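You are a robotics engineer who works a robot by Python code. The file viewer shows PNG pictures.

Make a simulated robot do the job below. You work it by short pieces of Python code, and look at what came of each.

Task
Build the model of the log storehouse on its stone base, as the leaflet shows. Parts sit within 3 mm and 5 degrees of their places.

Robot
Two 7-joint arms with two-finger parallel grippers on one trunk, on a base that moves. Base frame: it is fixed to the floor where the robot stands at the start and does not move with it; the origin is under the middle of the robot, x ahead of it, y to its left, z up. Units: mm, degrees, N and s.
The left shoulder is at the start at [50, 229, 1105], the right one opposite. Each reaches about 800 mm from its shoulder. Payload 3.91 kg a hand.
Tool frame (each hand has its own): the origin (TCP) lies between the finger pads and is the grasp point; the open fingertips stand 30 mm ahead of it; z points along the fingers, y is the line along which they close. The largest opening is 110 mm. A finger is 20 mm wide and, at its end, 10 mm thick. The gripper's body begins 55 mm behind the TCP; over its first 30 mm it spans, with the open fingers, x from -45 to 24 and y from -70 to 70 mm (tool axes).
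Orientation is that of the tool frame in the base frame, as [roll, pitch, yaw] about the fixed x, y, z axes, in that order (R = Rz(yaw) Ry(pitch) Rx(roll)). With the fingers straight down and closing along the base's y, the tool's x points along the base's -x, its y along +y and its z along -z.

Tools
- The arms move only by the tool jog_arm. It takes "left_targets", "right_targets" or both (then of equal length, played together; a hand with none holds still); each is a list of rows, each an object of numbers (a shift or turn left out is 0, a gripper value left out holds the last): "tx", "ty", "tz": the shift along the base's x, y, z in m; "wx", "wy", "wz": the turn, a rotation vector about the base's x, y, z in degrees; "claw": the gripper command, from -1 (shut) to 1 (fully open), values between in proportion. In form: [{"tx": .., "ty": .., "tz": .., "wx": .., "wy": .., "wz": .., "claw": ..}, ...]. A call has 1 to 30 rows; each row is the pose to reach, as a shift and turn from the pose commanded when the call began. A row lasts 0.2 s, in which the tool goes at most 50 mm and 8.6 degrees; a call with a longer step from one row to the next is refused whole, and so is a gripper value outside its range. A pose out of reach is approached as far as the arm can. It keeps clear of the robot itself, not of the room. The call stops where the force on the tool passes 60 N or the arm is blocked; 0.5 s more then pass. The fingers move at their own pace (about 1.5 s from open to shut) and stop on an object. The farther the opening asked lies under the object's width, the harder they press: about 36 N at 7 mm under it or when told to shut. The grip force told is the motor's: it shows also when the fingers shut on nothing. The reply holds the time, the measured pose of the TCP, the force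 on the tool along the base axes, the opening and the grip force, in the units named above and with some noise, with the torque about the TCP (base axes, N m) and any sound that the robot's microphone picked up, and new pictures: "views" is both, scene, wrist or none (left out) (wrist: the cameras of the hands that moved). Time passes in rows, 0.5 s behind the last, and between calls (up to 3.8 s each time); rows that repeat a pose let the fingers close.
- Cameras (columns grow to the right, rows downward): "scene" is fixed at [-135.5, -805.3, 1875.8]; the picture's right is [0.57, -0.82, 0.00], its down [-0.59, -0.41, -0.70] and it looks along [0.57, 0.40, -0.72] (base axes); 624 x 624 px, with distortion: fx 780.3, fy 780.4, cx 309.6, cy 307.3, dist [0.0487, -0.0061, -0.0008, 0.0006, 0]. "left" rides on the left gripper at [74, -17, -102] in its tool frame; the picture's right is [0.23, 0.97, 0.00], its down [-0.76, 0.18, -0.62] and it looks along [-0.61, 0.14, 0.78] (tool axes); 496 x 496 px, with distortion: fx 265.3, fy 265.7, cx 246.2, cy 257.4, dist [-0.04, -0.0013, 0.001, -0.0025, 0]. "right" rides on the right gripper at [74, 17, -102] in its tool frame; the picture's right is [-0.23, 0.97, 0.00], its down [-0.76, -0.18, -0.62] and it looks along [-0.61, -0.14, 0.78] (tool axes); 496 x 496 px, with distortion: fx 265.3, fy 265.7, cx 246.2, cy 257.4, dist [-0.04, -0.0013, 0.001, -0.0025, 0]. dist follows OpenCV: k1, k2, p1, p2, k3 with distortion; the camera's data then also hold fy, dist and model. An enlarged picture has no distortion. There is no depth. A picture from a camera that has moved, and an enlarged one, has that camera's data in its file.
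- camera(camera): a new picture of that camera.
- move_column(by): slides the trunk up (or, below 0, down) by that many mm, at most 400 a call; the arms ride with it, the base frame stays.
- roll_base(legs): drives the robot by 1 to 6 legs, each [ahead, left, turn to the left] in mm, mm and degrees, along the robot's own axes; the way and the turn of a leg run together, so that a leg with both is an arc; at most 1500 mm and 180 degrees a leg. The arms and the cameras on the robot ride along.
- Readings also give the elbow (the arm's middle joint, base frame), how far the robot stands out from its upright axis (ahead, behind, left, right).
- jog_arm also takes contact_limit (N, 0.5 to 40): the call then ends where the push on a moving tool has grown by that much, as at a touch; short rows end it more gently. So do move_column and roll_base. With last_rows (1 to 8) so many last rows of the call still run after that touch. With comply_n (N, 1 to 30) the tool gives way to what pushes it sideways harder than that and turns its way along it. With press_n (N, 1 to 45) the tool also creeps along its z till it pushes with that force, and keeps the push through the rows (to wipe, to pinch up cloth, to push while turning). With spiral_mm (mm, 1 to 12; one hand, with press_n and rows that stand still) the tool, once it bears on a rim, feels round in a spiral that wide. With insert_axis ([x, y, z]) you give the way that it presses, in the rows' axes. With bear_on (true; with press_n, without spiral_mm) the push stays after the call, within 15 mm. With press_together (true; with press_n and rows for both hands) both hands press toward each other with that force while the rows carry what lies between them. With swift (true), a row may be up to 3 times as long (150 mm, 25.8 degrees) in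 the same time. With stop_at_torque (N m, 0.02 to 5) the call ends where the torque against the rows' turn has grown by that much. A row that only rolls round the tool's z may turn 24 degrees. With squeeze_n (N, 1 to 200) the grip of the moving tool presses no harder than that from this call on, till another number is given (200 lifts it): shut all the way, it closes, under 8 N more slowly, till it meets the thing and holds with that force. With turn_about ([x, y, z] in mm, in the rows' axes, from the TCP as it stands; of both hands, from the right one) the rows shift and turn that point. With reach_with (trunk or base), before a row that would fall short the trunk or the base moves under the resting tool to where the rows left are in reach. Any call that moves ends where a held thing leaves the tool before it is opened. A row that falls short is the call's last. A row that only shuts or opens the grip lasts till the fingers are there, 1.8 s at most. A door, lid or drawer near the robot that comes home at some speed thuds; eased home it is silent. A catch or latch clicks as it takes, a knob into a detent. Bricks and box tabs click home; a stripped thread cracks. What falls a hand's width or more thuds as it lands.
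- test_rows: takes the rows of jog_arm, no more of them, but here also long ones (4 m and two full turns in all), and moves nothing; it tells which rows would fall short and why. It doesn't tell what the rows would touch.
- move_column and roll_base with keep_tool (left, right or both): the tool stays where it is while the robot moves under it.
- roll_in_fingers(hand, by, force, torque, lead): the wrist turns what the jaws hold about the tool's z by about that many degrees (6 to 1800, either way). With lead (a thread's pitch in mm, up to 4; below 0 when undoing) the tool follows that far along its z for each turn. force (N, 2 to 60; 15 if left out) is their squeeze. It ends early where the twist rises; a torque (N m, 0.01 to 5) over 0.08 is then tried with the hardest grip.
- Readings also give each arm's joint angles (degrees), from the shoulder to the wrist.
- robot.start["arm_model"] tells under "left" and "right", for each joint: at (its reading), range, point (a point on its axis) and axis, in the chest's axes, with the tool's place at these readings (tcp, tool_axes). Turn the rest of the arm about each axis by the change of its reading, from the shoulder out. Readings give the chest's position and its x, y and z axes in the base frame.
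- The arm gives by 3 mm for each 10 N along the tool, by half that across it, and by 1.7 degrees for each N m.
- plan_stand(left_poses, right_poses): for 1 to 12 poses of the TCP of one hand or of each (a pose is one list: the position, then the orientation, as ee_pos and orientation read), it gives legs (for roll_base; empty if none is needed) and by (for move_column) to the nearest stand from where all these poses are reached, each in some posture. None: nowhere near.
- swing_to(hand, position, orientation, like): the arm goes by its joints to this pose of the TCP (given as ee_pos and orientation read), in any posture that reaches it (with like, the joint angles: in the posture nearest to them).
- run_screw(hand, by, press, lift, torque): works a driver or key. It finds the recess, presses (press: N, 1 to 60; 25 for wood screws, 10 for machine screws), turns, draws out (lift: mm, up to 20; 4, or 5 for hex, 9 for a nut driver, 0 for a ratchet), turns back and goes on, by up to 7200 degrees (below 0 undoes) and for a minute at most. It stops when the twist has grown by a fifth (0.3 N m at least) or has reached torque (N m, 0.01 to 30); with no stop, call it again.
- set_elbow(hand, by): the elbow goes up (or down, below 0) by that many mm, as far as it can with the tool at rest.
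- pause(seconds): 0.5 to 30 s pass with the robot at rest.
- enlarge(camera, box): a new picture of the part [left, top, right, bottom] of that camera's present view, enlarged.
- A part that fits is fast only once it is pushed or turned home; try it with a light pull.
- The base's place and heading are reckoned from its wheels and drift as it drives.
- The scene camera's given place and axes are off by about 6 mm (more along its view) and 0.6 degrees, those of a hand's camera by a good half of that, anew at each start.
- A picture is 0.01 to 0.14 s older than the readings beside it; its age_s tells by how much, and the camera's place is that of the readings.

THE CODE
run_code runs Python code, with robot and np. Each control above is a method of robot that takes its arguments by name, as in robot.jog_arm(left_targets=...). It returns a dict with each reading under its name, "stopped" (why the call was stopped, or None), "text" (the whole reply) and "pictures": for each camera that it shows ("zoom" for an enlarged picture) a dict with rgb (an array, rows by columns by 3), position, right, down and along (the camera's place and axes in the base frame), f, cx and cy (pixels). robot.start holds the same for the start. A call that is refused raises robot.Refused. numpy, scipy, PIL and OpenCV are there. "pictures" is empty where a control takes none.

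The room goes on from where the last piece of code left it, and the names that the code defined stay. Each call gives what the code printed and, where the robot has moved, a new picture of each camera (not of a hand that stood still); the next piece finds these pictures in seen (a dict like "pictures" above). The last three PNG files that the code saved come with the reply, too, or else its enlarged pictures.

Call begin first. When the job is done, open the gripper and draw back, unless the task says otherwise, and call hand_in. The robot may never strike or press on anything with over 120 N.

Request:
begin()

```text
The code runs in /workdir/runs/start0.
clock: 0.0
left_ee_pos: [352.5, -7.7, 1030.1]
left_orientation: [179.9, 0.0, 180.0]
left_force: [-0.1, 0.4, 0.4]
left_torque: [0.01, 0.02, 0.03]
left_opening: 109.9
left_finger_force: 0.0
left_joint angles: [96.6, 13.7, -75.3, 105.6, -79.1, 103.8, -86.0]
left_elbow: [352.9, 287.9, 1146.1]
right_ee_pos: [296.3, -292.9, 1103.4]
right_orientation: [180.0, 0.0, 179.9]
right_force: [-0.7, -0.4, -0.6]
right_torque: [0.0, 0.03, -0.03]
right_opening: 110.2
right_finger_force: 0.2
right_joint angles: [-5.0, 117.3, 34.2, 125.4, -51.6, 94.7, -133.2]
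right_elbow: [79.1, -501.1, 1257.4]
trunk travel left (down, up): [-325.0, 178.0]
robot x, y, heading: [2.2, -2.9, 0.1]
stands out: [413.0, 295.0, 340.0, 572.0]
chest position: [-0.5, 0.2, 1105.4]
chest axes: [[1.0, 0.0, 0.0], [0.0, 1.0, 0.0], [0.0, 0.0, 1.0]]
at 0 s; pictures: scene, right, left
```

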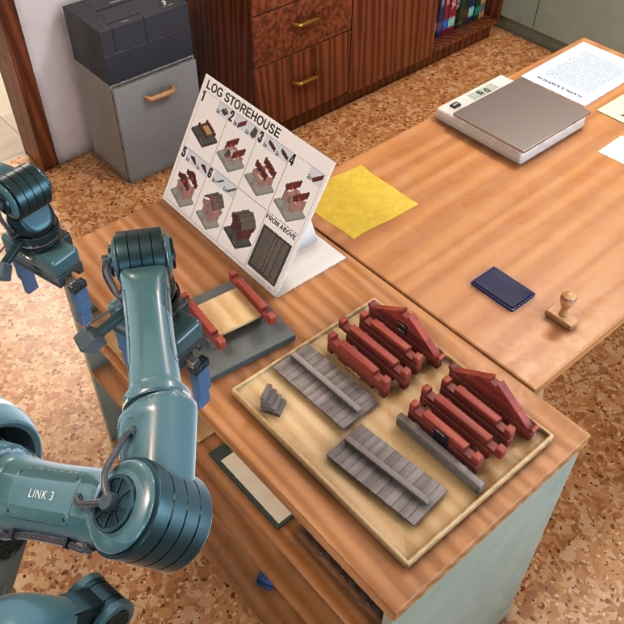

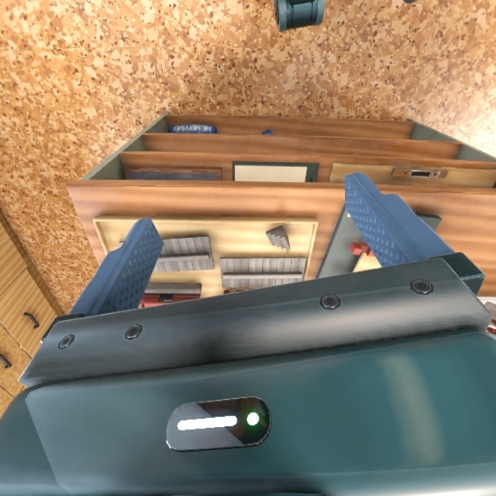

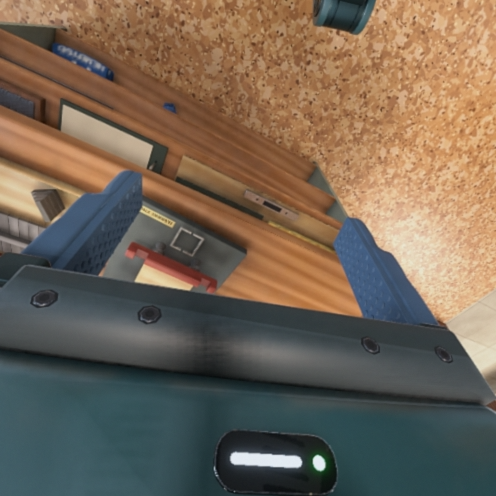

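```python
from PIL import Image
import cv2, json
def save(p,name):
    Image.fromarray(p['rgb']).save(name)
r=robot.enlarge(camera='scene',box=[155,65,345,305]); save(r['pictures']['zoom'],'a.png')
print({k:v for k,v in r['pictures']['zoom'].items() if k!='rgb'}, r['pictures']['zoom']['rgb'].shape)
r=robot.enlarge(camera='scene',box=[230,280,560,570]); save(r['pictures']['zoom'],'b.png')
r=robot.enlarge(camera='scene',box=[160,250,310,400]); save(r['pictures']['zoom'],'c.png')
print(robot.start.keys())
print(robot.start['arm_model'])
print({k:v for k,v in robot.start['pictures']['right'].items() if k!='rgb'})
```

```text
{'position': array([-135.5, -805.3, 1875.8]), 'right': array([ 0.5714, -0.8207,  0.    ]), 'down': array([-0.5891, -0.4102, -0.6962]), 'along': array([ 0.5713,  0.3978, -0.7179]), 'f': 2039.9, 'cx': 467.3, 'cy': 629.8, 'age_s': 0.035} (624, 624, 3)
dict_keys(['stopped', 'text', 'clock', 'left_ee_pos', 'left_orientation', 'left_force', 'left_torque', 'left_opening', 'left_finger_force', 'left_joint angles', 'left_elbow', 'right_ee_pos', 'right_orientation', 'right_force', 'right_torque', 'right_opening', 'right_finger_force', 'right_joint angles', 'right_elbow', 'trunk travel left (down, up)', 'robot x, y, heading', 'stands out', 'chest position', 'chest axes', 'pictures', 'arm_model'])
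{'left': {'at': [96.65, 13.71, -75.3, 105.58, -79.14, 103.79, -85.98], 'range': [[-66.0, 170.0], [-23.0, 147.0], [-147.0, 147.0], [2.0, 144.0], [-164.0, 164.0], [-115.0, 115.0], [-172.0, 172.0]], 'point': [[50.0, 164.6, 0.0], [50.0, 229.0, 0.0], [139.7, 251.0, 10.5], [353.1, 283.7, 40.4], [366.2, 190.2, 67.0], [352.3, -7.4, 115.6], [352.3, -7.4, 60.6]], 'axis': [[0.0, -1.0, 0.0], [-0.1157, 0.0, 0.9933], [-0.965, -0.237, -0.1124], [0.1717, -0.2466, -0.9538], [0.0681, 0.9688, -0.2382], [0.9975, -0.0701, 0.0001], [-0.0002, -0.0001, 1.0]], 'slides': [False, False, False, False, False, False, False], 'tcp': [352.4, -7.4, -74.4], 'tool_axes': [[-1.0, 0.0, -0.0002], [0.0, 1.0, 0.0001], [0.0002, 0.0001, -1.0]]}, 'right': {'at': [-4.95, 117.3, 34.23, 125.37, -51.56, 94.75, -133.25], 'range': [[-66.0, 170.0], [-23.0, 147.0], [-147.0, 147.0], [2.0, 144.0], [-164.0, 164.0], [-115.0, 115.0], [-172.0, 172.0]], 'point': [[50.0, -164.6, 0.0], [50.0, -229.0, 0.0], [53.7, -311.6, 42.5], [79.6, -499.3, 150.2], [155.9, -441.2, 170.6], [295.5, -293.4, 187.6], [295.5, -293.4, 132.6]], 'axis': [[0.0, -1.0, 0.0], [-0.9963, 0.0, 0.0863], [0.0396, -0.8886, 0.457], [-0.4971, 0.3792, 0.7804], [0.6839, 0.7248, 0.0834], [-0.7273, 0.6863, -0.0002], [0.0006, 0.0003, -1.0]], 'slides': [False, False, False, False, False, False, False], 'tcp': [295.6, -293.3, -2.4], 'tool_axes': [[-1.0, 0.0016, -0.0006], [0.0016, 1.0, 0.0003], [0.0006, 0.0003, -1.0]]}}
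{'position': array([ 222.3, -276.4, 1203.9]), 'right': array([ 0.2302,  0.9732, -0.    ]), 'down': array([ 0.7604, -0.1798,  0.624 ]), 'along': array([ 0.6073, -0.1437, -0.7813]), 'f': 265.3, 'cx': 246.2, 'cy': 257.4, 'fy': 265.7, 'dist': array([-0.04  , -0.0013,  0.001 , -0.0025,  0.    ]), 'model': 'radial', 'age_s': 0.047}
at 0 s; pictures: a.png, b.png, c.png
```

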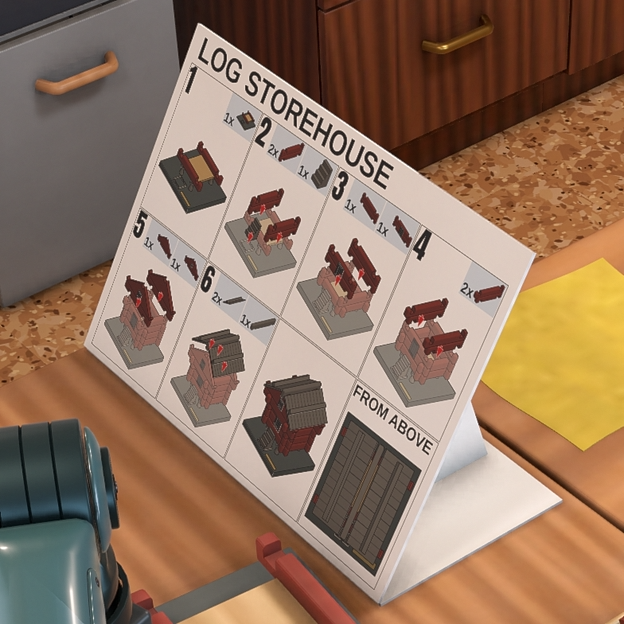

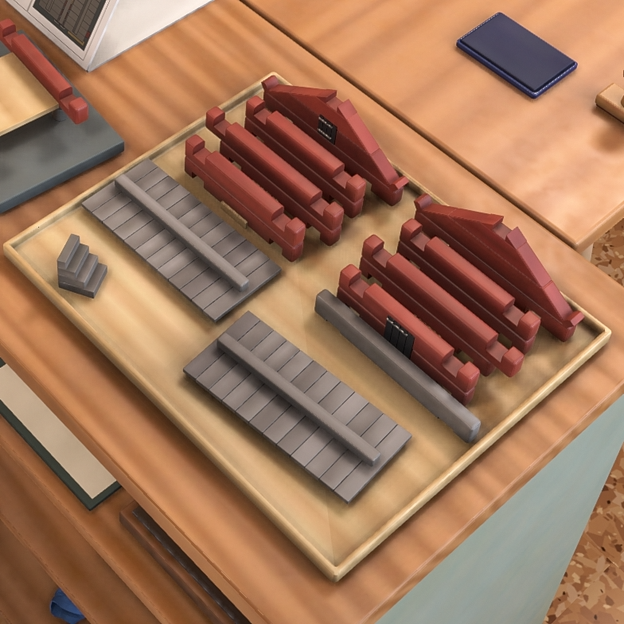

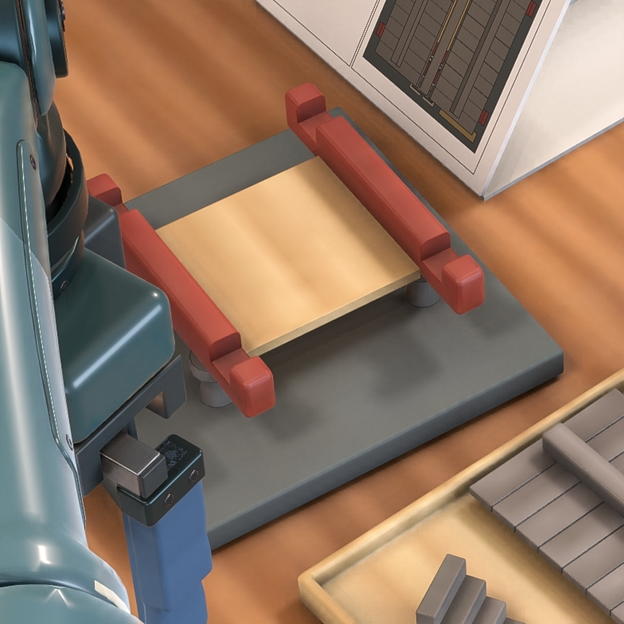

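```python
r=robot.enlarge(camera='scene',box=[180,85,280,185]); save(r['pictures']['zoom'],'a.png')
r=robot.enlarge(camera='scene',box=[235,120,335,230]); save(r['pictures']['zoom'],'b.png')
r=robot.enlarge(camera='scene',box=[160,140,260,250]); save(r['pictures']['zoom'],'c.png')
```

```text
at 0 s; pictures: a.png, b.png, c.png
```

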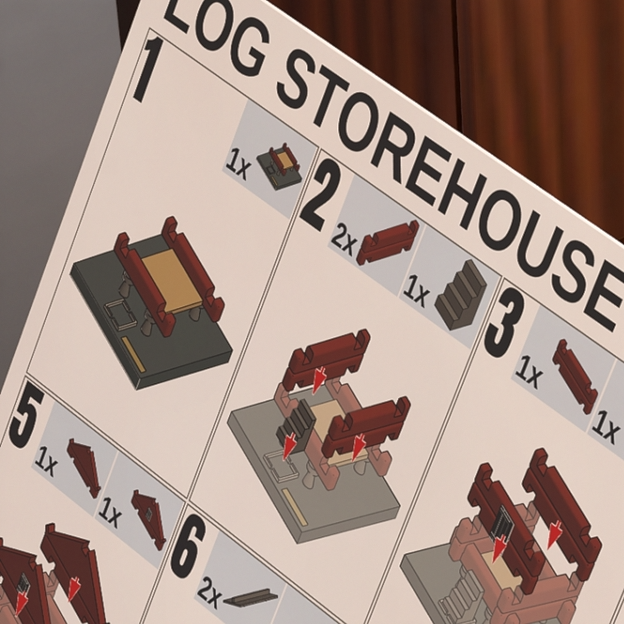

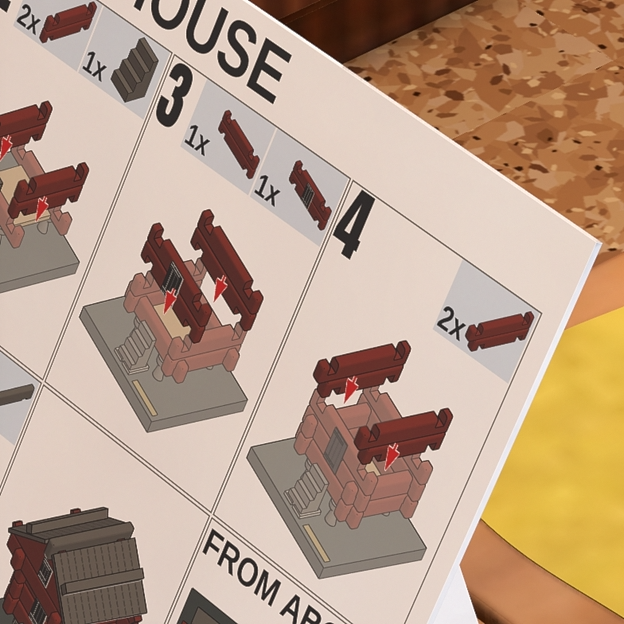

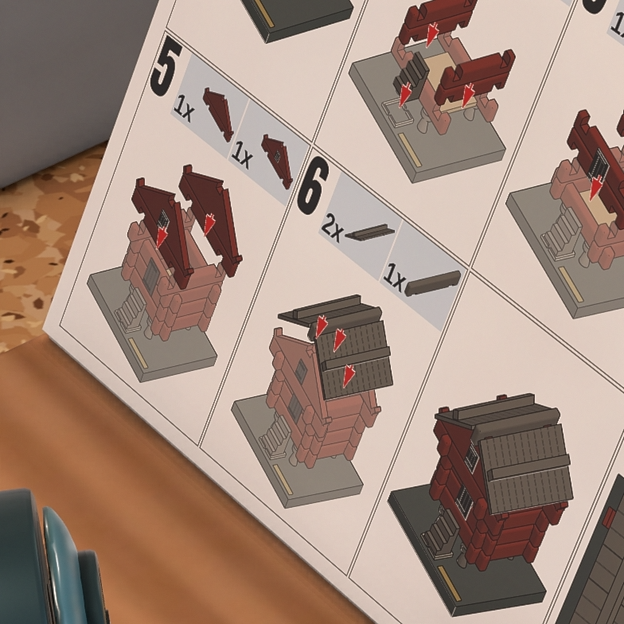

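```python
from scipy.spatial.transform import Rotation as Rot
def Kd(p):
    K=np.array([[p['f'],0,p['cx']],[0,p.get('fy',p['f']),p['cy']],[0,0,1.]])
    d=np.array(p.get('dist',np.zeros(5)),float)
    return K,d
def camR(p):
    M=np.array([p['right'],p['down'],p['along']],float)
    U,_,Vt=np.linalg.svd(M); return U@Vt
def ray(p,uv):
    K,d=Kd(p)
    n=cv2.undistortPoints(np.array([[uv]],float),K,d)[0,0]
    v=camR(p).T@np.array([n[0],n[1],1.]); return np.array(p['position'],float),v/np.linalg.norm(v)
def onz(p,uv,z):
    o,v=ray(p,uv); return o+v*(z-o[2])/v[2]
def proj(p,X):
    K,d=Kd(p); X=np.atleast_2d(np.array(X,float))
    Xc=(X-np.array(p['position']))@camR(p).T
    uv,_=cv2.projectPoints(Xc,np.zeros(3),np.zeros(3),K,d); return uv[:,0,:]
def tri(obs):
    A=np.zeros((3,3));b=np.zeros(3);rs=[]
    for p,uv in obs:
        o,v=ray(p,uv);M=np.eye(3)-np.outer(v,v);A+=M;b+=M@o;rs.append((o,M))
    X=np.linalg.solve(A,b); return X,[round(float(np.linalg.norm(M@(X-o))),1) for o,M in rs]
np.set_printoptions(precision=1,suppress=True)
S0=robot.start['pictures']
print(tri([(S0['scene'],(233,391)),(S0['right'],(318,219))]))
print(tri([(S0['scene'],(408,565)),(S0['right'],(94,218))]))
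print(tri([(S0['scene'],(393,620)),(S0['right'],(68,185))]))
```

```text
(array([ 489.8, -205.7,  783.4]), [1.9, 1.9])
(array([ 397.9, -617. ,  763.6]), [4.8, 4.8])
(array([ 327.4, -638.2,  743.4]), [9.7, 9.7])
at 0 s; pictures: none, as the robot has not moved
```

```python
sc=S0['scene']
for n,uv,z in [('tray NW',(233,391),770),('tray',(408,565),770),('tray',(553,435),770),('tray',(375,299),770),('base c',(296,335),770),('base c',(242,277),770),('base c',(210,378),770),('leaf bl',(163,197),755),('leaf br',(276,297),755),('sill',(275,317),805),('sill',(233,273),805),('sill',(221,341),805),('sill',(185,294),805),('stairs',(272,405),765),('table',(589,437),755),('table',(393,620),755)]:
    print(n,onz(sc,uv,z))
```

```text
tray NW [ 495.4 -199.2  770. ]
tray [ 389.5 -618.2  770. ]
tray [ 732.7 -703.4  770. ]
tray [ 838.  -286.4  770. ]
base c [ 669.3 -213.3  770. ]
base c [736.4 -29.3 770. ]
base c [ 494.8 -146.4  770. ]
leaf bl [854.2 296.8 755. ]
leaf br [ 741.4 -111.7  755. ]
sill [ 658.4 -172.9  805. ]
sill [707.6 -32.  805. ]
sill [ 553.2 -127.8  805. ]
sill [607.9   7.1 805. ]
stairs [ 513.2 -272.7  765. ]
table [ 775.8 -753.5  755. ]
table [ 312.4 -639.   755. ]
at 0 s; pictures: none, as the robot has not moved
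```

```python
import time
print(onz(S0['right'],(300,28),60),onz(S0['right'],(410,3),60),onz(S0['left'],(343,30),60))
print(tri([(S0['right'],(300,28)),(S0['scene'],(130,610))]))
for uv in [(160,115),(412,120),(143,135),(437,140)]: print(onz(S0['right'],uv,0))
for P in [[780,-370,810,180,0,76],[700,-600,810,180,0,76],[630,-80,880,180,0,71],[630,-80,880,180,0,161]]:
    print(robot.plan_stand(right_poses=[P])['text'])
r=robot.enlarge(camera='scene',box=[0,380,244,624]); save(r['pictures']['zoom'],'a.png')
```

```text
[199.5 -84.5  60. ] [204.6 278.3  60. ] [149.7 258.6  60. ]
(array([ 204.6, -126.6,  310.5]), [0.1, 0.1])
[ 348.  -669.3    0. ]
[599.1 353.3   0. ]
[ 403.  -772.9    0. ]
[707.3 475.5   0. ]
legs: [[150.0, -75.0, 0.0], [0.0, 0.0, 30.0]]
by: -100.0
legs: [[75.0, -300.0, 0.0], [0.0, 0.0, 30.0]]
by: -100.0
legs: [[150.0, 0.0, 0.0]]
by: 0.0
legs: [[150.0, 0.0, 0.0]]
by: 0.0
at 0 s; pictures: scene, a.png
```

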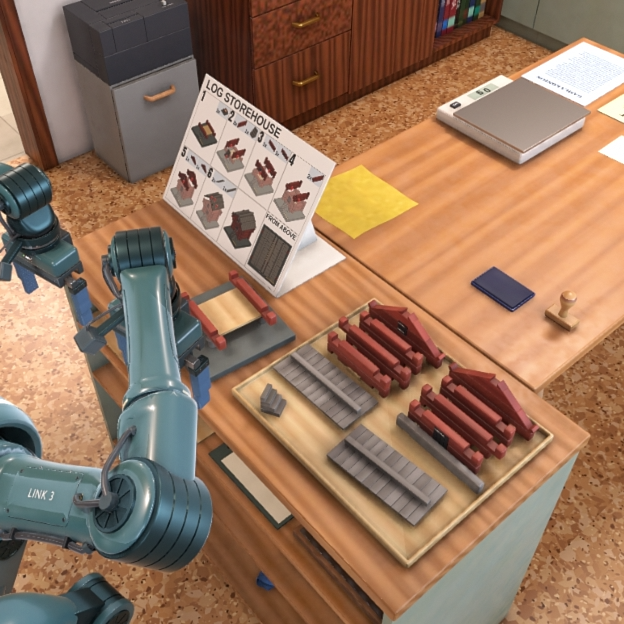

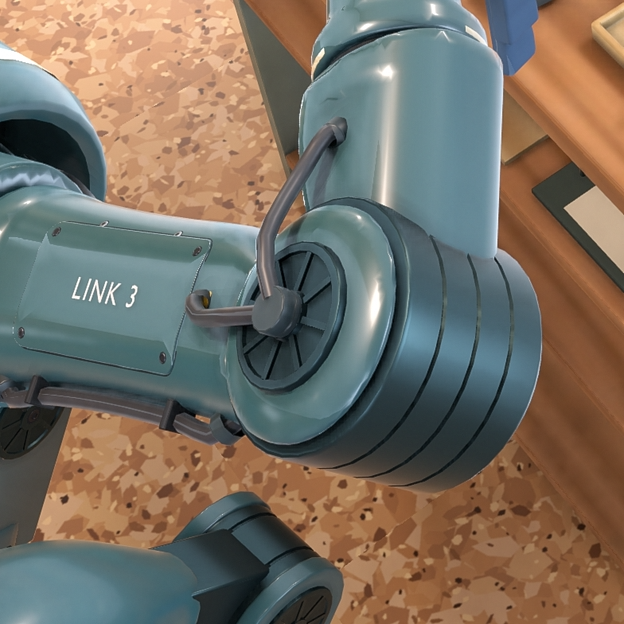

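```python
for i in range(5):
    r=robot.pause(seconds=0.5)
    print(r['clock'],r['right_ee_pos'],r['right_orientation'],r['left_ee_pos'],r['robot x, y, heading'],r['chest position'],r['right_force'])
print(r['text'])
LAST=r
def Rm(o): return Rot.from_euler('xyz',o,degrees=True).as_matrix()
def Eul(R): return Rot.from_matrix(R).as_euler('xyz',degrees=True)
def Rz(a): return Rot.from_euler('z',a,degrees=True).as_matrix()
def Rv(v): return Rot.from_rotvec(np.array(v,float),degrees=True).as_matrix()
def cur(h): return np.array(LAST[h+'_ee_pos'],float),Rm(LAST[h+'_orientation'])
def upd(r):
    global LAST
    LAST=r; return r
def mkrows(d,w,claw=None,v=35,va=7,n=None,hold=0):
    d=np.array(d,float);w=np.array(w,float)
    if n is None: n=int(max(1,np.ceil(np.linalg.norm(d)/v),np.ceil(np.linalg.norm(w)/va)))
    rows=[]
    for i in list(range(1,n+1))+[n]*hold:
        s=i/n
        row=dict(tx=d[0]*s/1000,ty=d[1]*s/1000,tz=d[2]*s/1000,wx=w[0]*s,wy=w[1]*s,wz=w[2]*s)
        row={k:float(x) for k,x in row.items()}
        if claw is not None: row['claw']=float(claw)
        rows.append(row)
    return rows
def st(h,r=None):
    r=r or LAST
    print(h,'t',r['clock'],'pos',r[h+'_ee_pos'],'ori',r[h+'_orientation'],'F',r[h+'_force'],'T',r[h+'_torque'],'open',r[h+'_opening'],'grip',r[h+'_finger_force'],'stopped',r['stopped'])
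def rel(h,d=(0,0,0),w=(0,0,0),claw=None,v=35,va=7,n=None,hold=0,show=True,**kw):
    rows=mkrows(d,w,claw,v,va,n,hold)
    if len(rows)>30:
        k=int(np.ceil(len(rows)/28))
        for i in range(k):
            r=rel(h,np.array(d)/k,np.array(w)/k,claw,v,va,None,0,show and i==k-1,**kw)
            if r['stopped']: break
        return r
    r=upd(robot.jog_arm(**{h+'_targets':rows},**kw))
    if show or r['stopped']: st(h,r)
    return r
def delta(h,p=None,R=None):
    p0,R0=cur(h)
    d=np.zeros(3) if p is None else np.array(p,float)-p0
    w=np.zeros(3) if R is None else Rot.from_matrix(R@R0.T).as_rotvec(degrees=True)
    return d,w
def goto(h,p=None,R=None,**kw):
    d,w=delta(h,p,R); return rel(h,d,w,**kw)
def test(h,p=None,R=None):
    d,w=delta(h,p,R); n=int(min(30,max(1,np.ceil(np.linalg.norm(d)/35),np.ceil(np.linalg.norm(w)/7))))
    r=robot.test_rows(**{h+'_targets':mkrows(d,w,n=n)}); return r['text']
def down(yaw): # fingers down; camera on the side opposite to direction yaw (yaw=0: start pose)
    return Rm([180,0,180+yaw])
print(test('right',[296,-293,1000],Rv([0,40,0])@down(0)))
```

```text
0.5 [296.2, -292.9, 1103.4] [180.0, 0.0, 179.9] [352.4, -7.7, 1030.0] [2.2, -2.9, 0.1] [-0.5, 0.2, 1105.4] [0.3, -0.4, -1.0]
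1.0 [296.3, -292.9, 1103.4] [180.0, 0.0, 179.9] [352.4, -7.8, 1030.0] [2.2, -2.9, 0.1] [-0.5, 0.2, 1105.4] [-0.2, -0.8, 0.4]
1.5 [296.3, -292.9, 1103.4] [180.0, 0.0, 179.9] [352.4, -7.7, 1030.1] [2.2, -2.9, 0.1] [-0.5, 0.2, 1105.4] [0.9, -0.2, 0.1]
2.0 [296.3, -292.9, 1103.4] [180.0, 0.0, 179.9] [352.5, -7.7, 1030.1] [2.2, -2.9, 0.1] [-0.5, 0.2, 1105.4] [0.6, 0.4, -0.7]
2.5 [296.3, -292.9, 1103.4] [180.0, 0.0, 179.9] [352.5, -7.7, 1030.0] [2.2, -2.9, 0.1] [-0.5, 0.2, 1105.4] [-0.4, 0.0, -0.3]
clock: 2.5
left_ee_pos: [352.5, -7.7, 1030.0]
left_orientation: [179.9, 0.0, 180.0]
left_force: [-0.2, -0.4, -0.1]
left_mean force: [0.01, 0.06, 0.1]
left_torque: [-0.01, 0.01, -0.03]
left_opening: 109.9
left_finger_force: 0.1
left_joint angles: [96.6, 13.7, -75.3, 105.6, -79.1, 103.8, -86.0]
left_elbow: [352.9, 287.9, 1146.1]
right_ee_pos: [296.3, -292.9, 1103.4]
right_orientation: [180.0, 0.0, 179.9]
right_force: [-0.4, 0.0, -0.3]
right_mean force: [0.0, 0.03, -0.11]
right_torque: [0.01, -0.01, -0.01]
right_opening: 110.2
right_finger_force: 0.0
right_joint angles: [-5.0, 117.3, 34.2, 125.4, -51.6, 94.7, -133.2]
right_elbow: [79.1, -501.1, 1257.4]
trunk travel left (down, up): [-325.0, 178.0]
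robot x, y, heading: [2.2, -2.9, 0.1]
stands out: [413.0, 295.0, 340.0, 572.0]
chest position: [-0.5, 0.2, 1105.4]
chest axes: [[1.0, 0.0, 0.0], [0.0, 1.0, 0.0], [0.0, 0.0, 1.0]]
every row is in reach
at 3 s; pictures: scene
```

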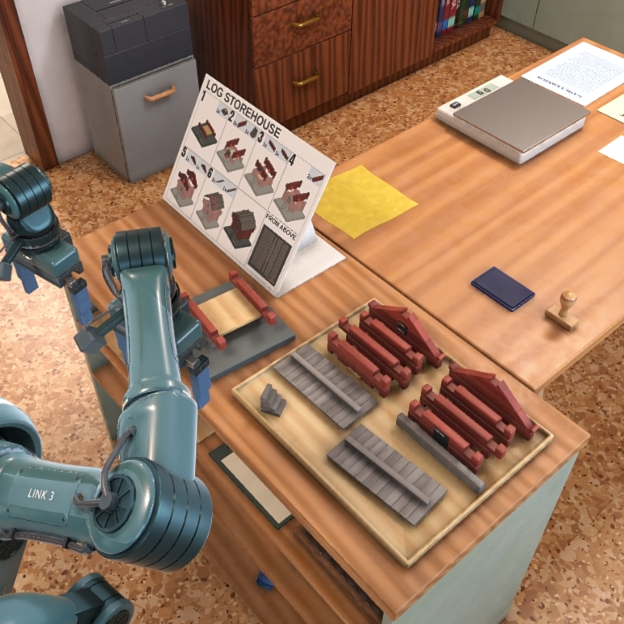

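```python
r=goto('right',[280,-293,1100],Rv([0,25,0])@down(0),views='wrist')
pb=r['pictures']['right']
print(test('left',[520,120,1050],Rz(-15)@Rv([0,-45,0])@down(0)))
r=goto('left',[520,120,1050],Rz(-15)@Rv([0,-45,0])@down(0),views='wrist')
```

```text
right t 3.7 pos [280.1, -292.8, 1098.6] ori [-179.9, -25.0, 179.7] F [0.4, -0.2, -0.4] T [0.01, 0.0, 0.01] open 110.2 grip 0.0 stopped None
every row is in reach
left t 5.5 pos [519.8, 119.4, 1050.6] ori [179.9, 45.2, 164.6] F [-0.5, 0.1, -0.3] T [-0.03, 0.01, -0.03] open 109.9 grip 0.1 stopped None
at 5 s; pictures: scene, right, left
```

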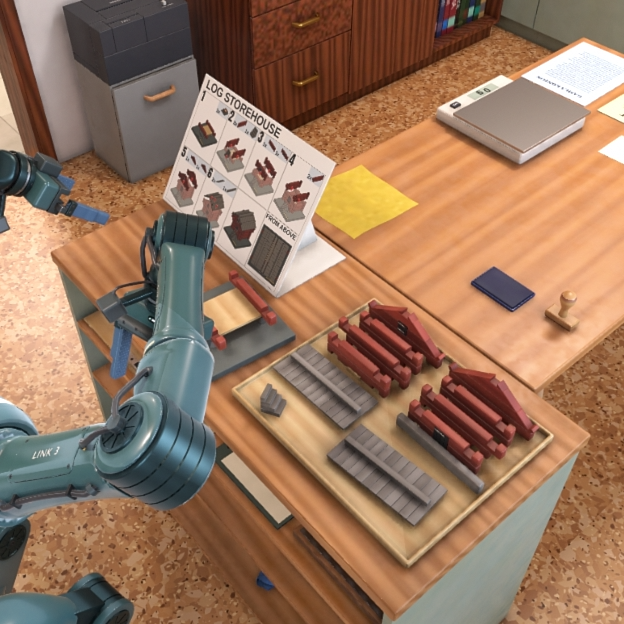

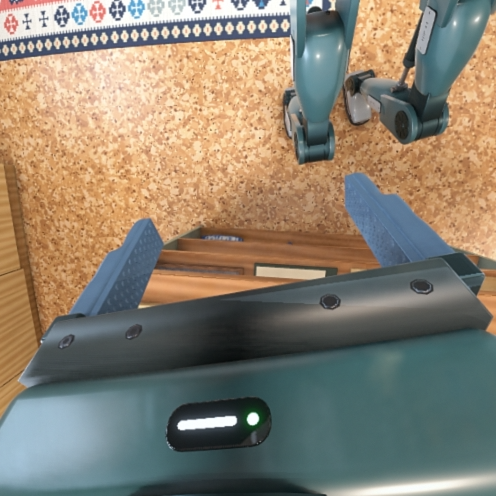

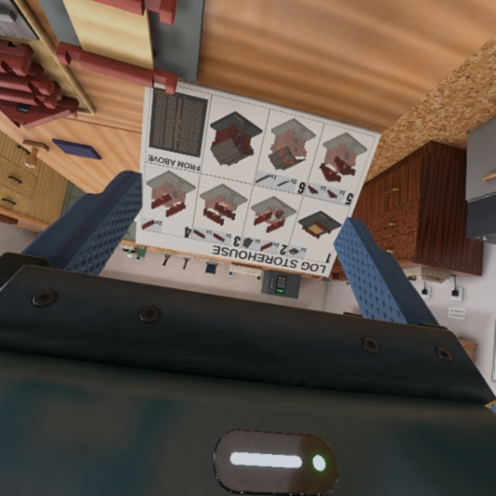

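```python
def zoom(cam,box,name=None,rot=False):
    r=robot.enlarge(camera=cam,box=[int(b) for b in box]); p=r['pictures']['zoom']
    if name:
        im=Image.fromarray(p['rgb'])
        if rot: im=im.rotate(180)
        im.save(name)
    return p
def sheet(ps,name,rot=False,cols=2):
    ims=[Image.fromarray(p['rgb']) if isinstance(p,dict) else p for p in ps]
    if rot: ims=[i.rotate(180) for i in ims]
    w=max(i.width for i in ims);h=max(i.height for i in ims)
    rows=(len(ims)+cols-1)//cols
    S=Image.new('RGB',(w*cols,h*rows))
    for k,i in enumerate(ims): S.paste(i,((k%cols)*w,(k//cols)*h))
    S.save(name)
ps=[zoom('left',b) for b in [[280,190,360,270],[235,185,305,255],[190,178,260,248],[135,165,205,235]]]
sheet(ps,'a.png',True)
ps=[zoom('left',b) for b in [[300,125,380,205],[250,110,335,195],[195,100,275,180],[135,85,220,170]]]
sheet(ps,'b.png',True)
```

```text
at 5 s; pictures: a.png, b.png
```

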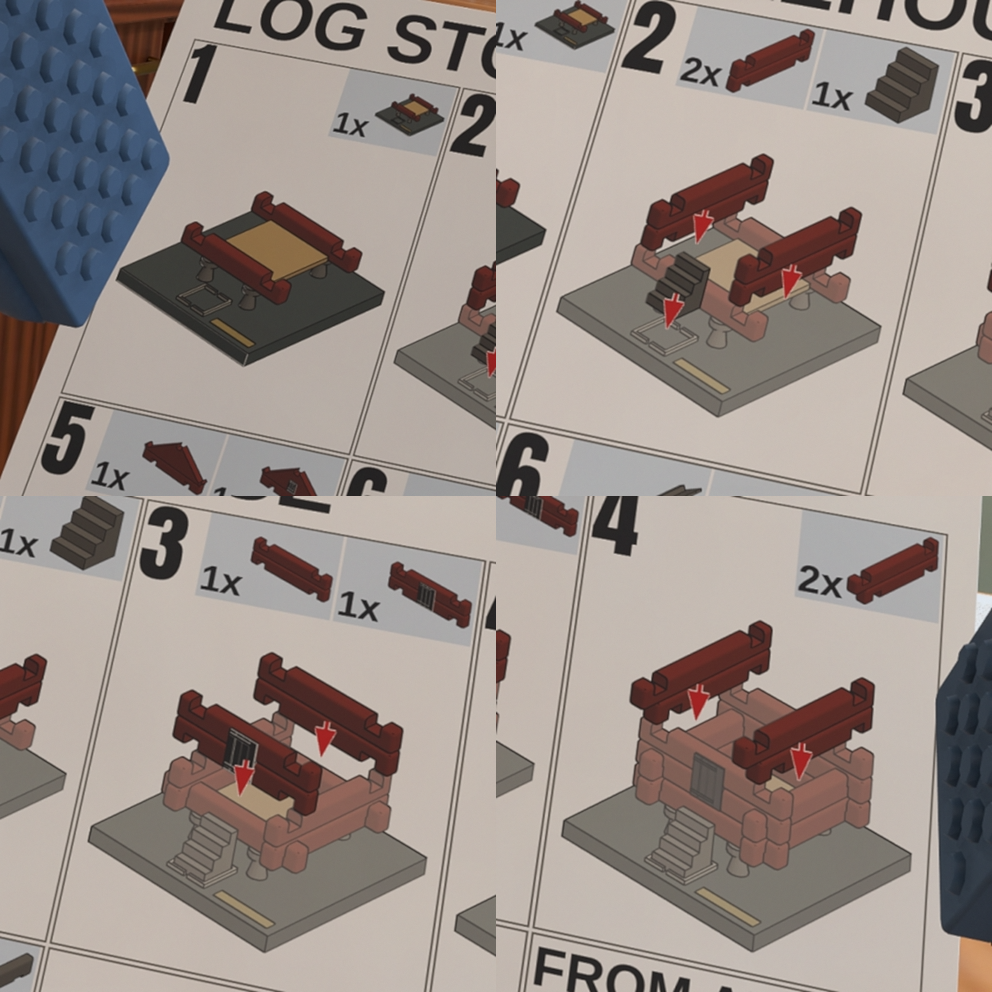

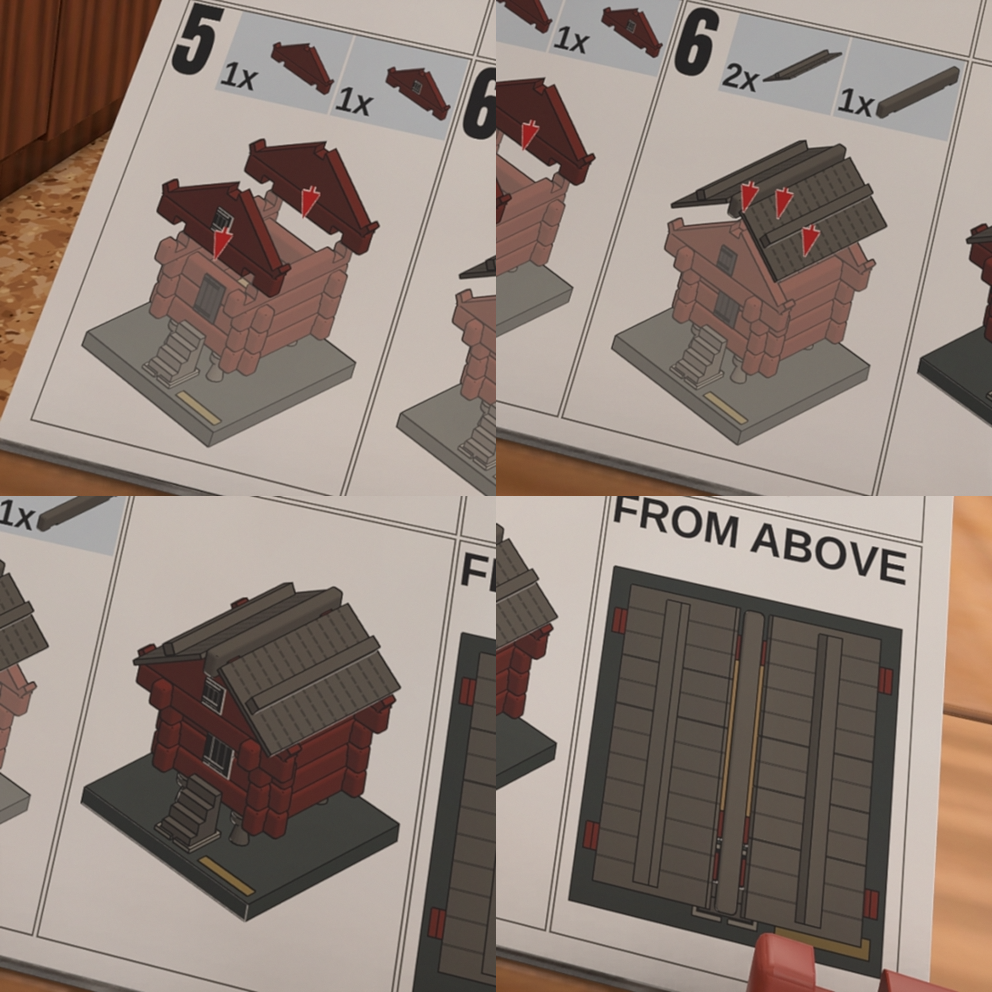

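```python
for z in (745,760):
    print(z,[onz(S0['right'],uv,z) for uv in [(68,185),(200,183),(330,185),(480,190)]],[onz(S0['left'],uv,z) for uv in [(5,116),(165,181),(330,255)]], onz(sc,(51,253),z), onz(sc,(393,620),z))
print(tri([(S0['right'],(300,28)),(pb,(315,164))]), tri([(S0['right'],(410,3)),(pb,(425,141))]))
r=goto('right',[480,-400,1000],Rz(-14)@Rv([0,-10,0])@down(0),views='wrist')
p1=r['pictures']['right']
r=goto('left',[380,150,1080],Rz(-15)@Rv([0,-20,0])@down(0),views='wrist')
```

```text
745 [array([ 336.8, -641. ,  745. ]), array([ 391.7, -402.5,  745. ]), array([ 449.3, -172.2,  745. ]), array([521.4, 112.5, 745. ])] [array([ 414.9, -328.6,  745. ]), array([ 462.6, -110. ,  745. ]), array([538.2, 195.3, 745. ])] [579.7 371.2 745. ] [ 316.4 -637.5  745. ]
760 [array([ 333. , -629.1,  760. ]), array([ 386.2, -398.4,  760. ]), array([ 441.9, -175.6,  760. ]), array([511.6,  99.7, 760. ])] [array([ 409.6, -316.9,  760. ]), array([ 455.4, -106.7,  760. ]), array([528.1, 186.7, 760. ])] [570.3 355.6 760. ] [ 310.4 -639.7  760. ]
(array([ 206.3, -141. ,  388.1]), [1.5, 1.5]) (array([ 229.3, -139.6,  946. ]), [15.3, 15.3])
right t 7.5 pos [477.3, -397.4, 998.9] ori [179.9, 9.5, 166.2] F [0.2, 0.1, 0.2] T [0.02, -0.01, -0.01] open 110.2 grip 0.0 stopped None
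left t 8.9 pos [380.4, 152.3, 1079.9] ori [179.7, 20.2, 165.0] F [0.4, -0.5, 0.5] T [-0.01, -0.01, 0.04] open 109.9 grip 0.1 stopped None
at 9 s; pictures: scene, right, left
```

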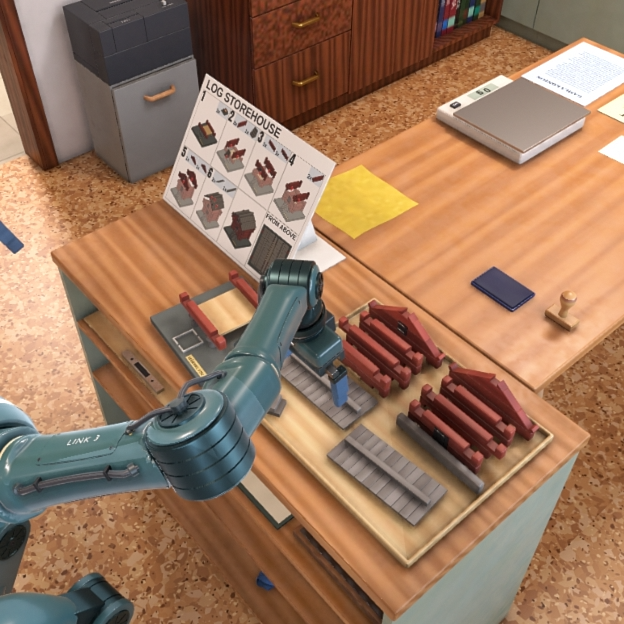

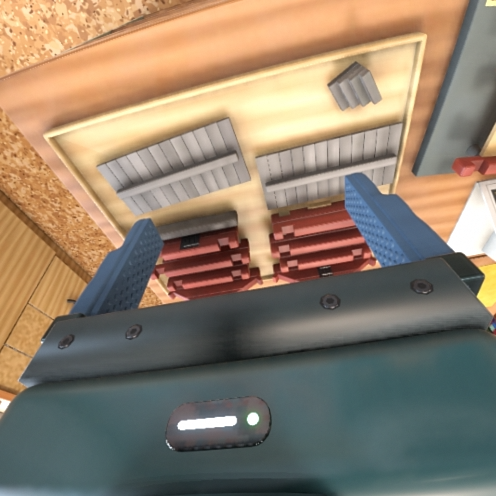

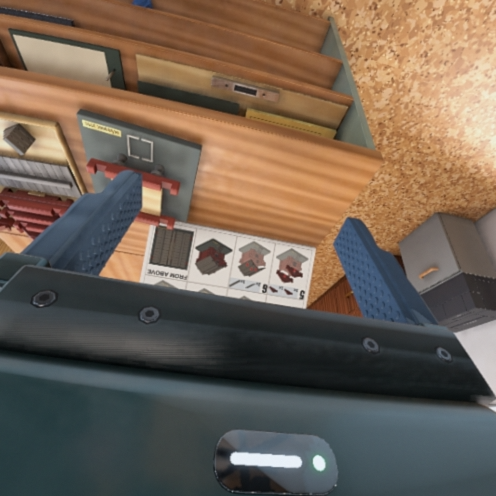

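```python
r=goto('right',[400,-400,1020],Rz(-14)@down(0))
r=upd(robot.roll_base(legs=[[0,0,16]]));print(r['robot x, y, heading'],r['stopped'])
x,y,h=r['robot x, y, heading']
d=Rz(-h)@np.array([140-x,-95-y,0])
r=upd(robot.roll_base(legs=[[float(d[0]),float(d[1]),0]],contact_limit=15));print(r['text'])
```

```text
right t 10.0 pos [400.9, -401.1, 1018.2] ori [179.9, 0.7, 166.1] F [0.0, -0.3, -1.0] T [0.06, 0.03, -0.01] open 110.2 grip 0.0 stopped None
[-0.6, 0.9, 16.0] None
clock: 15.5
left_ee_pos: [468.4, 157.7, 1080.7]
left_orientation: [179.8, 19.9, -178.6]
left_force: [-0.1, 0.0, -0.6]
left_torque: [0.03, 0.0, -0.05]
left_opening: 109.9
left_finger_force: 0.1
left_joint angles: [103.5, 48.0, -71.7, 125.5, -83.8, 98.9, -116.3]
left_elbow: [270.0, 411.3, 1163.6]
right_ee_pos: [642.9, -364.6, 1017.3]
right_orientation: [179.8, 0.3, -177.6]
right_force: [-0.4, -0.2, -0.6]
right_torque: [-0.01, 0.01, 0.0]
right_opening: 110.2
right_finger_force: 0.1
right_joint angles: [-21.3, 116.1, 23.2, 104.9, -66.7, 83.5, -142.6]
right_elbow: [400.8, -542.2, 1231.0]
trunk travel left (down, up): [-326.0, 177.0]
robot x, y, heading: [148.6, -89.0, 16.1]
stands out: [449.0, 295.0, 513.0, 575.0]
chest position: [145.4, -92.2, 1105.6]
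chest axes: [[0.96, 0.2801, 0.0001], [-0.2801, 0.96, 0.0001], [-0.0001, -0.0002, 1.0]]
at 15 s; pictures: scene, right, left
```

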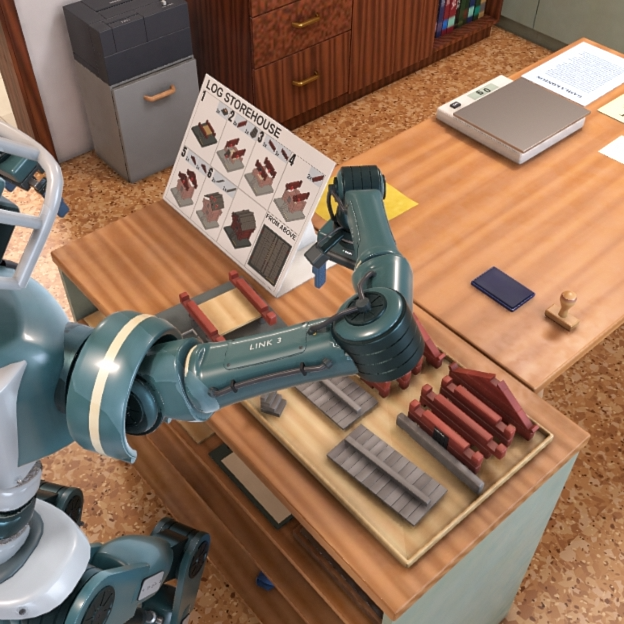

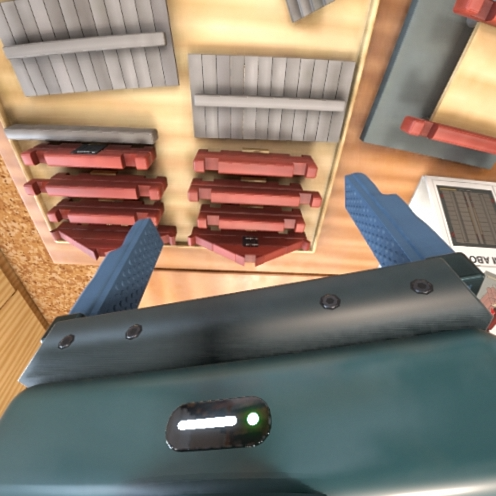

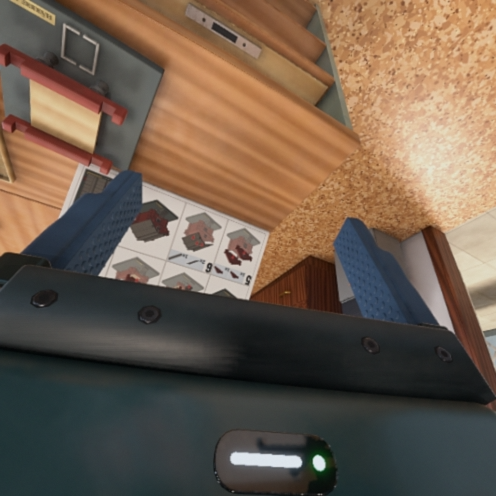

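```python
def hires(cam,box=(0,0,496,310),zf=4):
    # stitch enlarged tiles into one pinhole picture
    W=624 if cam=='scene' else 496
    t=int(round(W/zf)); step=int(t*0.9)
    xs=list(range(box[0],max(box[0]+1,box[2]-t),step))+[max(box[0],box[2]-t)]
    ys=list(range(box[1],max(box[1]+1,box[3]-t),step))+[max(box[1],box[3]-t)]
    xs=sorted(set(min(x,W-t) for x in xs));ys=sorted(set(min(y,W-t) for y in ys))
    T=[zoom(cam,[x,y,x+t,y+t]) for y in ys for x in xs]
    f=float(np.mean([p['f'] for p in T]))
    lo=np.min([[(0-p['cx'])/p['f'],(0-p['cy'])/p['f']] for p in T],0);hi=np.max([[(W-1-p['cx'])/p['f'],(W-1-p['cy'])/p['f']] for p in T],0)
    cx,cy=-lo*f; w,h=((hi-lo)*f).astype(int)
    acc=np.zeros((h,w,3),np.float32);ws=np.zeros((h,w),np.float32)
    g=np.minimum(np.arange(W)+1,W-np.arange(W)).astype(np.float32).clip(0,30); G=np.outer(g,g)
    for p in T:
        s=f/p['f'];M=np.array([[s,0,cx-s*p['cx']],[0,s,cy-s*p['cy']]])
        wg=cv2.warpAffine(G,M,(w,h));acc+=cv2.warpAffine(p['rgb'].astype(np.float32),M,(w,h),flags=cv2.INTER_CUBIC,borderMode=cv2.BORDER_REPLICATE)*wg[...,None];ws+=wg
    out={k:np.mean([p[k] for p in T],0) for k in ('position','right','down','along')}
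    out.update(rgb=(acc/np.maximum(ws,1e-3)[...,None]).clip(0,255).astype(np.uint8),f=f,cx=cx,cy=cy,cam=cam)
    if cam!='scene': out['tcp'],out['Rt']=cur(cam)
    return out
upd(robot.pause(seconds=1));st('right')
t0=time.time();H=hires('right',zf=3);print(time.time()-t0,H['rgb'].shape,H['f'],H['cx'],H['cy'],H['position'])
save(H,'a.png')
print(H['Rt'].T@(H['position']-H['tcp']), np.round(camR(H)@H['Rt'],4).tolist())
```

```text
right t 16.5 pos [643.0, -364.5, 1017.3] ori [179.8, 0.3, -177.6] F [1.0, 0.8, -0.5] T [0.01, -0.01, 0.02] open 110.2 grip 0.1 stopped None
7.505246877670288 (949, 1512, 3) 727.7750000000001 741.2173088023088 791.6471450846452 [ 568.8 -350.7 1117.3]
[  73.    17.2 -100.3] [[-0.2251, 0.9743, 0.0006], [-0.7629, -0.1759, -0.6221], [-0.606, -0.1405, 0.7829]]
at 16 s; pictures: scene, a.png
```

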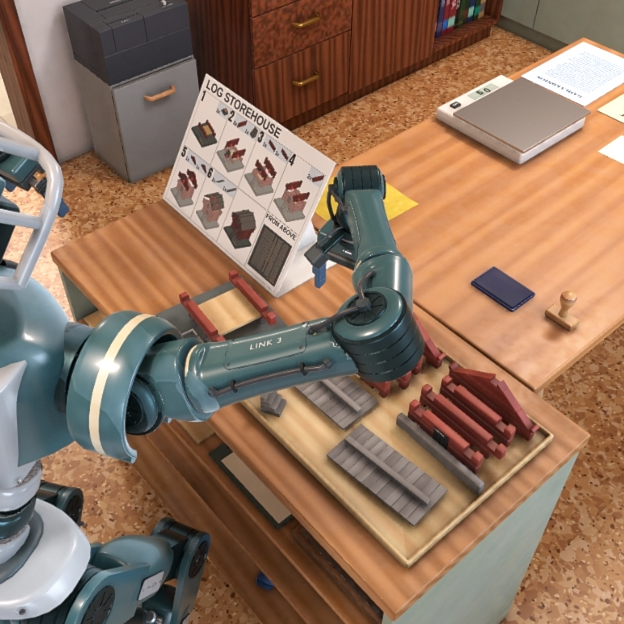

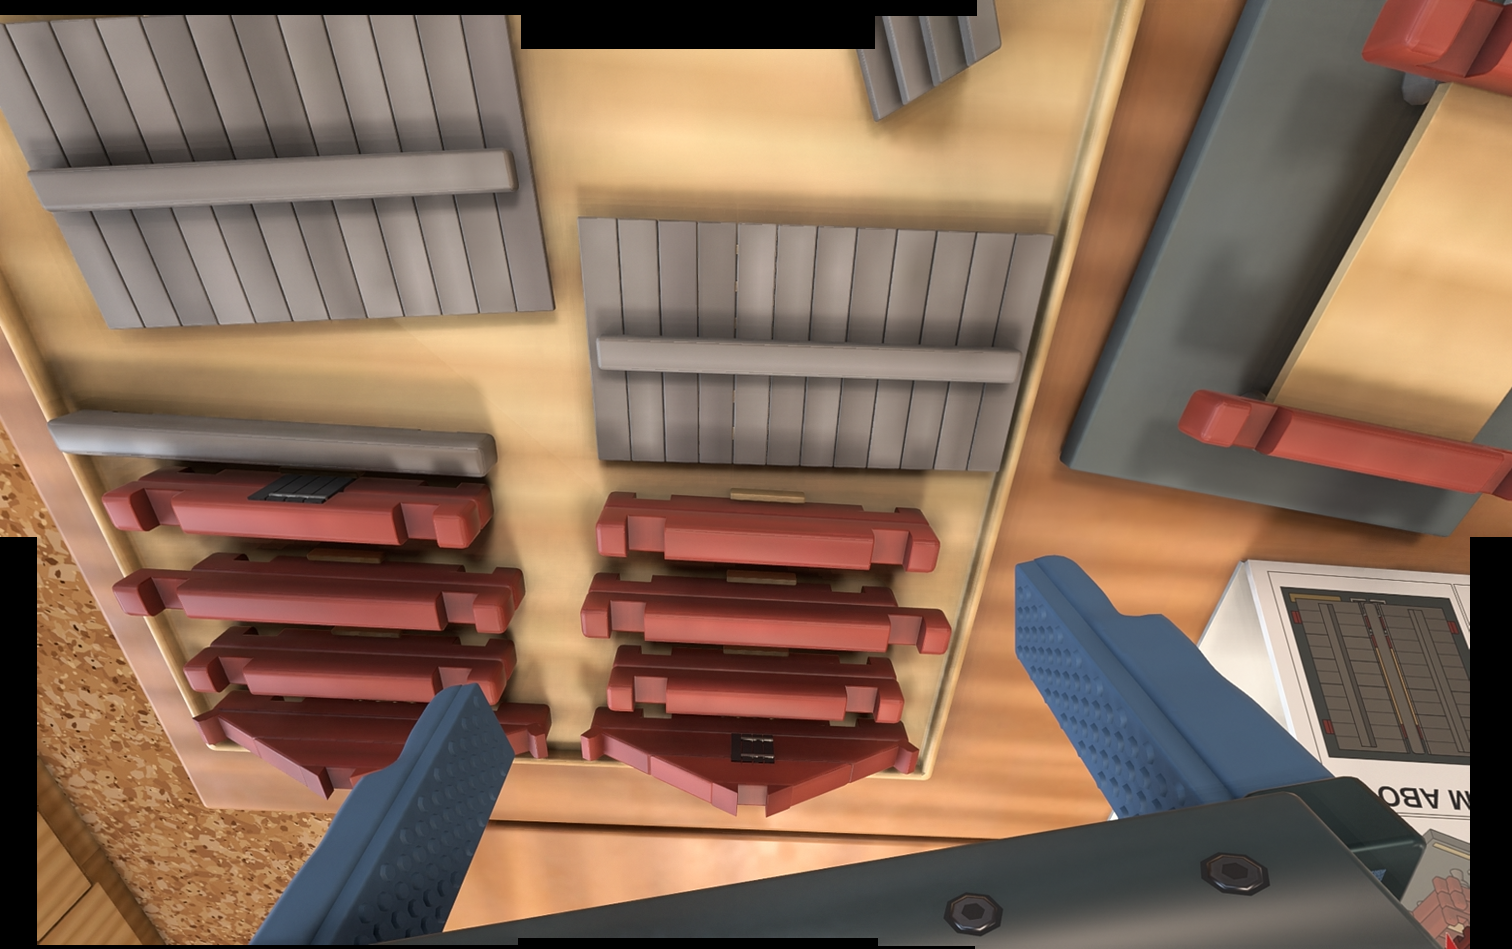

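```python
TH=-14.0
U=Rz(TH)@np.array([1.,0,0]);V=Rz(TH)@np.array([0,1.,0]);Z=np.array([0,0,1.])
def P(u,v,z): return u*U+v*V+z*Z
def uvz(p): return np.array(p)@Rz(TH)
def tilt(yaw,t=0,s=0): # t: fingers tipped away from the camera side; s: sideways
    return Rz(yaw)@Rv([s,0,0])@Rv([0,-t,0])@down(0)
DB={'t0':H}
def snap(name,h='right',zf=3,box=(0,0,496,310)):
    upd(robot.pause(seconds=0.8))
    p=hires(h,box,zf);DB[name]=p
    if h!='scene': print(name,'tcp uvz',uvz(p['tcp']),'ori',Eul(p['Rt']),'cam in tool',p['Rt'].T@(p['position']-p['tcp']),'chest',LAST['chest position'])
    return p
goto('left',[380,320,1080])
def safe_goto(h,p,R,**kw):
    t=test(h,p,R)
    if 'every row is in reach' not in t: print('NOT MOVED',t); return False
    goto(h,p,R,**kw); return True
for name,p,R in [('h1',P(600,60,1000),tilt(0,0)),('h2',P(620,60,900),tilt(-19,0)),('h3',P(570,60,900),tilt(-19,25)),('h4',P(620,60,920),tilt(-60,10))]:
    if safe_goto('right',p,R,show=False): snap(name)
sheet([Image.fromarray(DB[k]['rgb']).resize((756,475)) for k in ('h1','h2','h3','h4') if k in DB],'a.png')
```

```text
left t 18.1 pos [380.7, 323.5, 1078.7] ori [179.9, 20.0, -178.6] F [-0.2, 0.3, 0.0] T [0.03, 0.0, -0.01] open 109.9 grip 0.2 stopped None
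h1 tcp uvz [ 601.1   60.3 1001.3] ori [-179.7   -0.1  179.8] cam in tool [  74.4   17.4 -101.4] chest [145.6, -92.1, 1105.9]
NOT MOVED right hand would fall short: row 2, 3 (row 2: joint 1, 2 at its end (1 is at the shoulder); short by 12.0 mm and 2.0 degrees; another posture of the arm reaches the last pose; with reach_with the robot looks for a place from which the rows are in reach)
NOT MOVED right hand would fall short: row 2, 3, 4, 5 (row 2: joint 1, 2 at its end (1 is at the shoulder); short by 10.0 mm and 3.0 degrees; another posture of the arm reaches the last pose; with reach_with the robot looks for a place from which the rows are in reach)
NOT MOVED right hand would fall short: row 3, 4, 5, 6, 7, 8, 9 (row 3: joint 1, 2 at its end (1 is at the shoulder); short by 4.0 mm and 3.0 degrees; another posture of the arm reaches the last pose; with reach_with the robot looks for a place from which the rows are in reach)
at 21 s; pictures: scene, right, left, a.png
```

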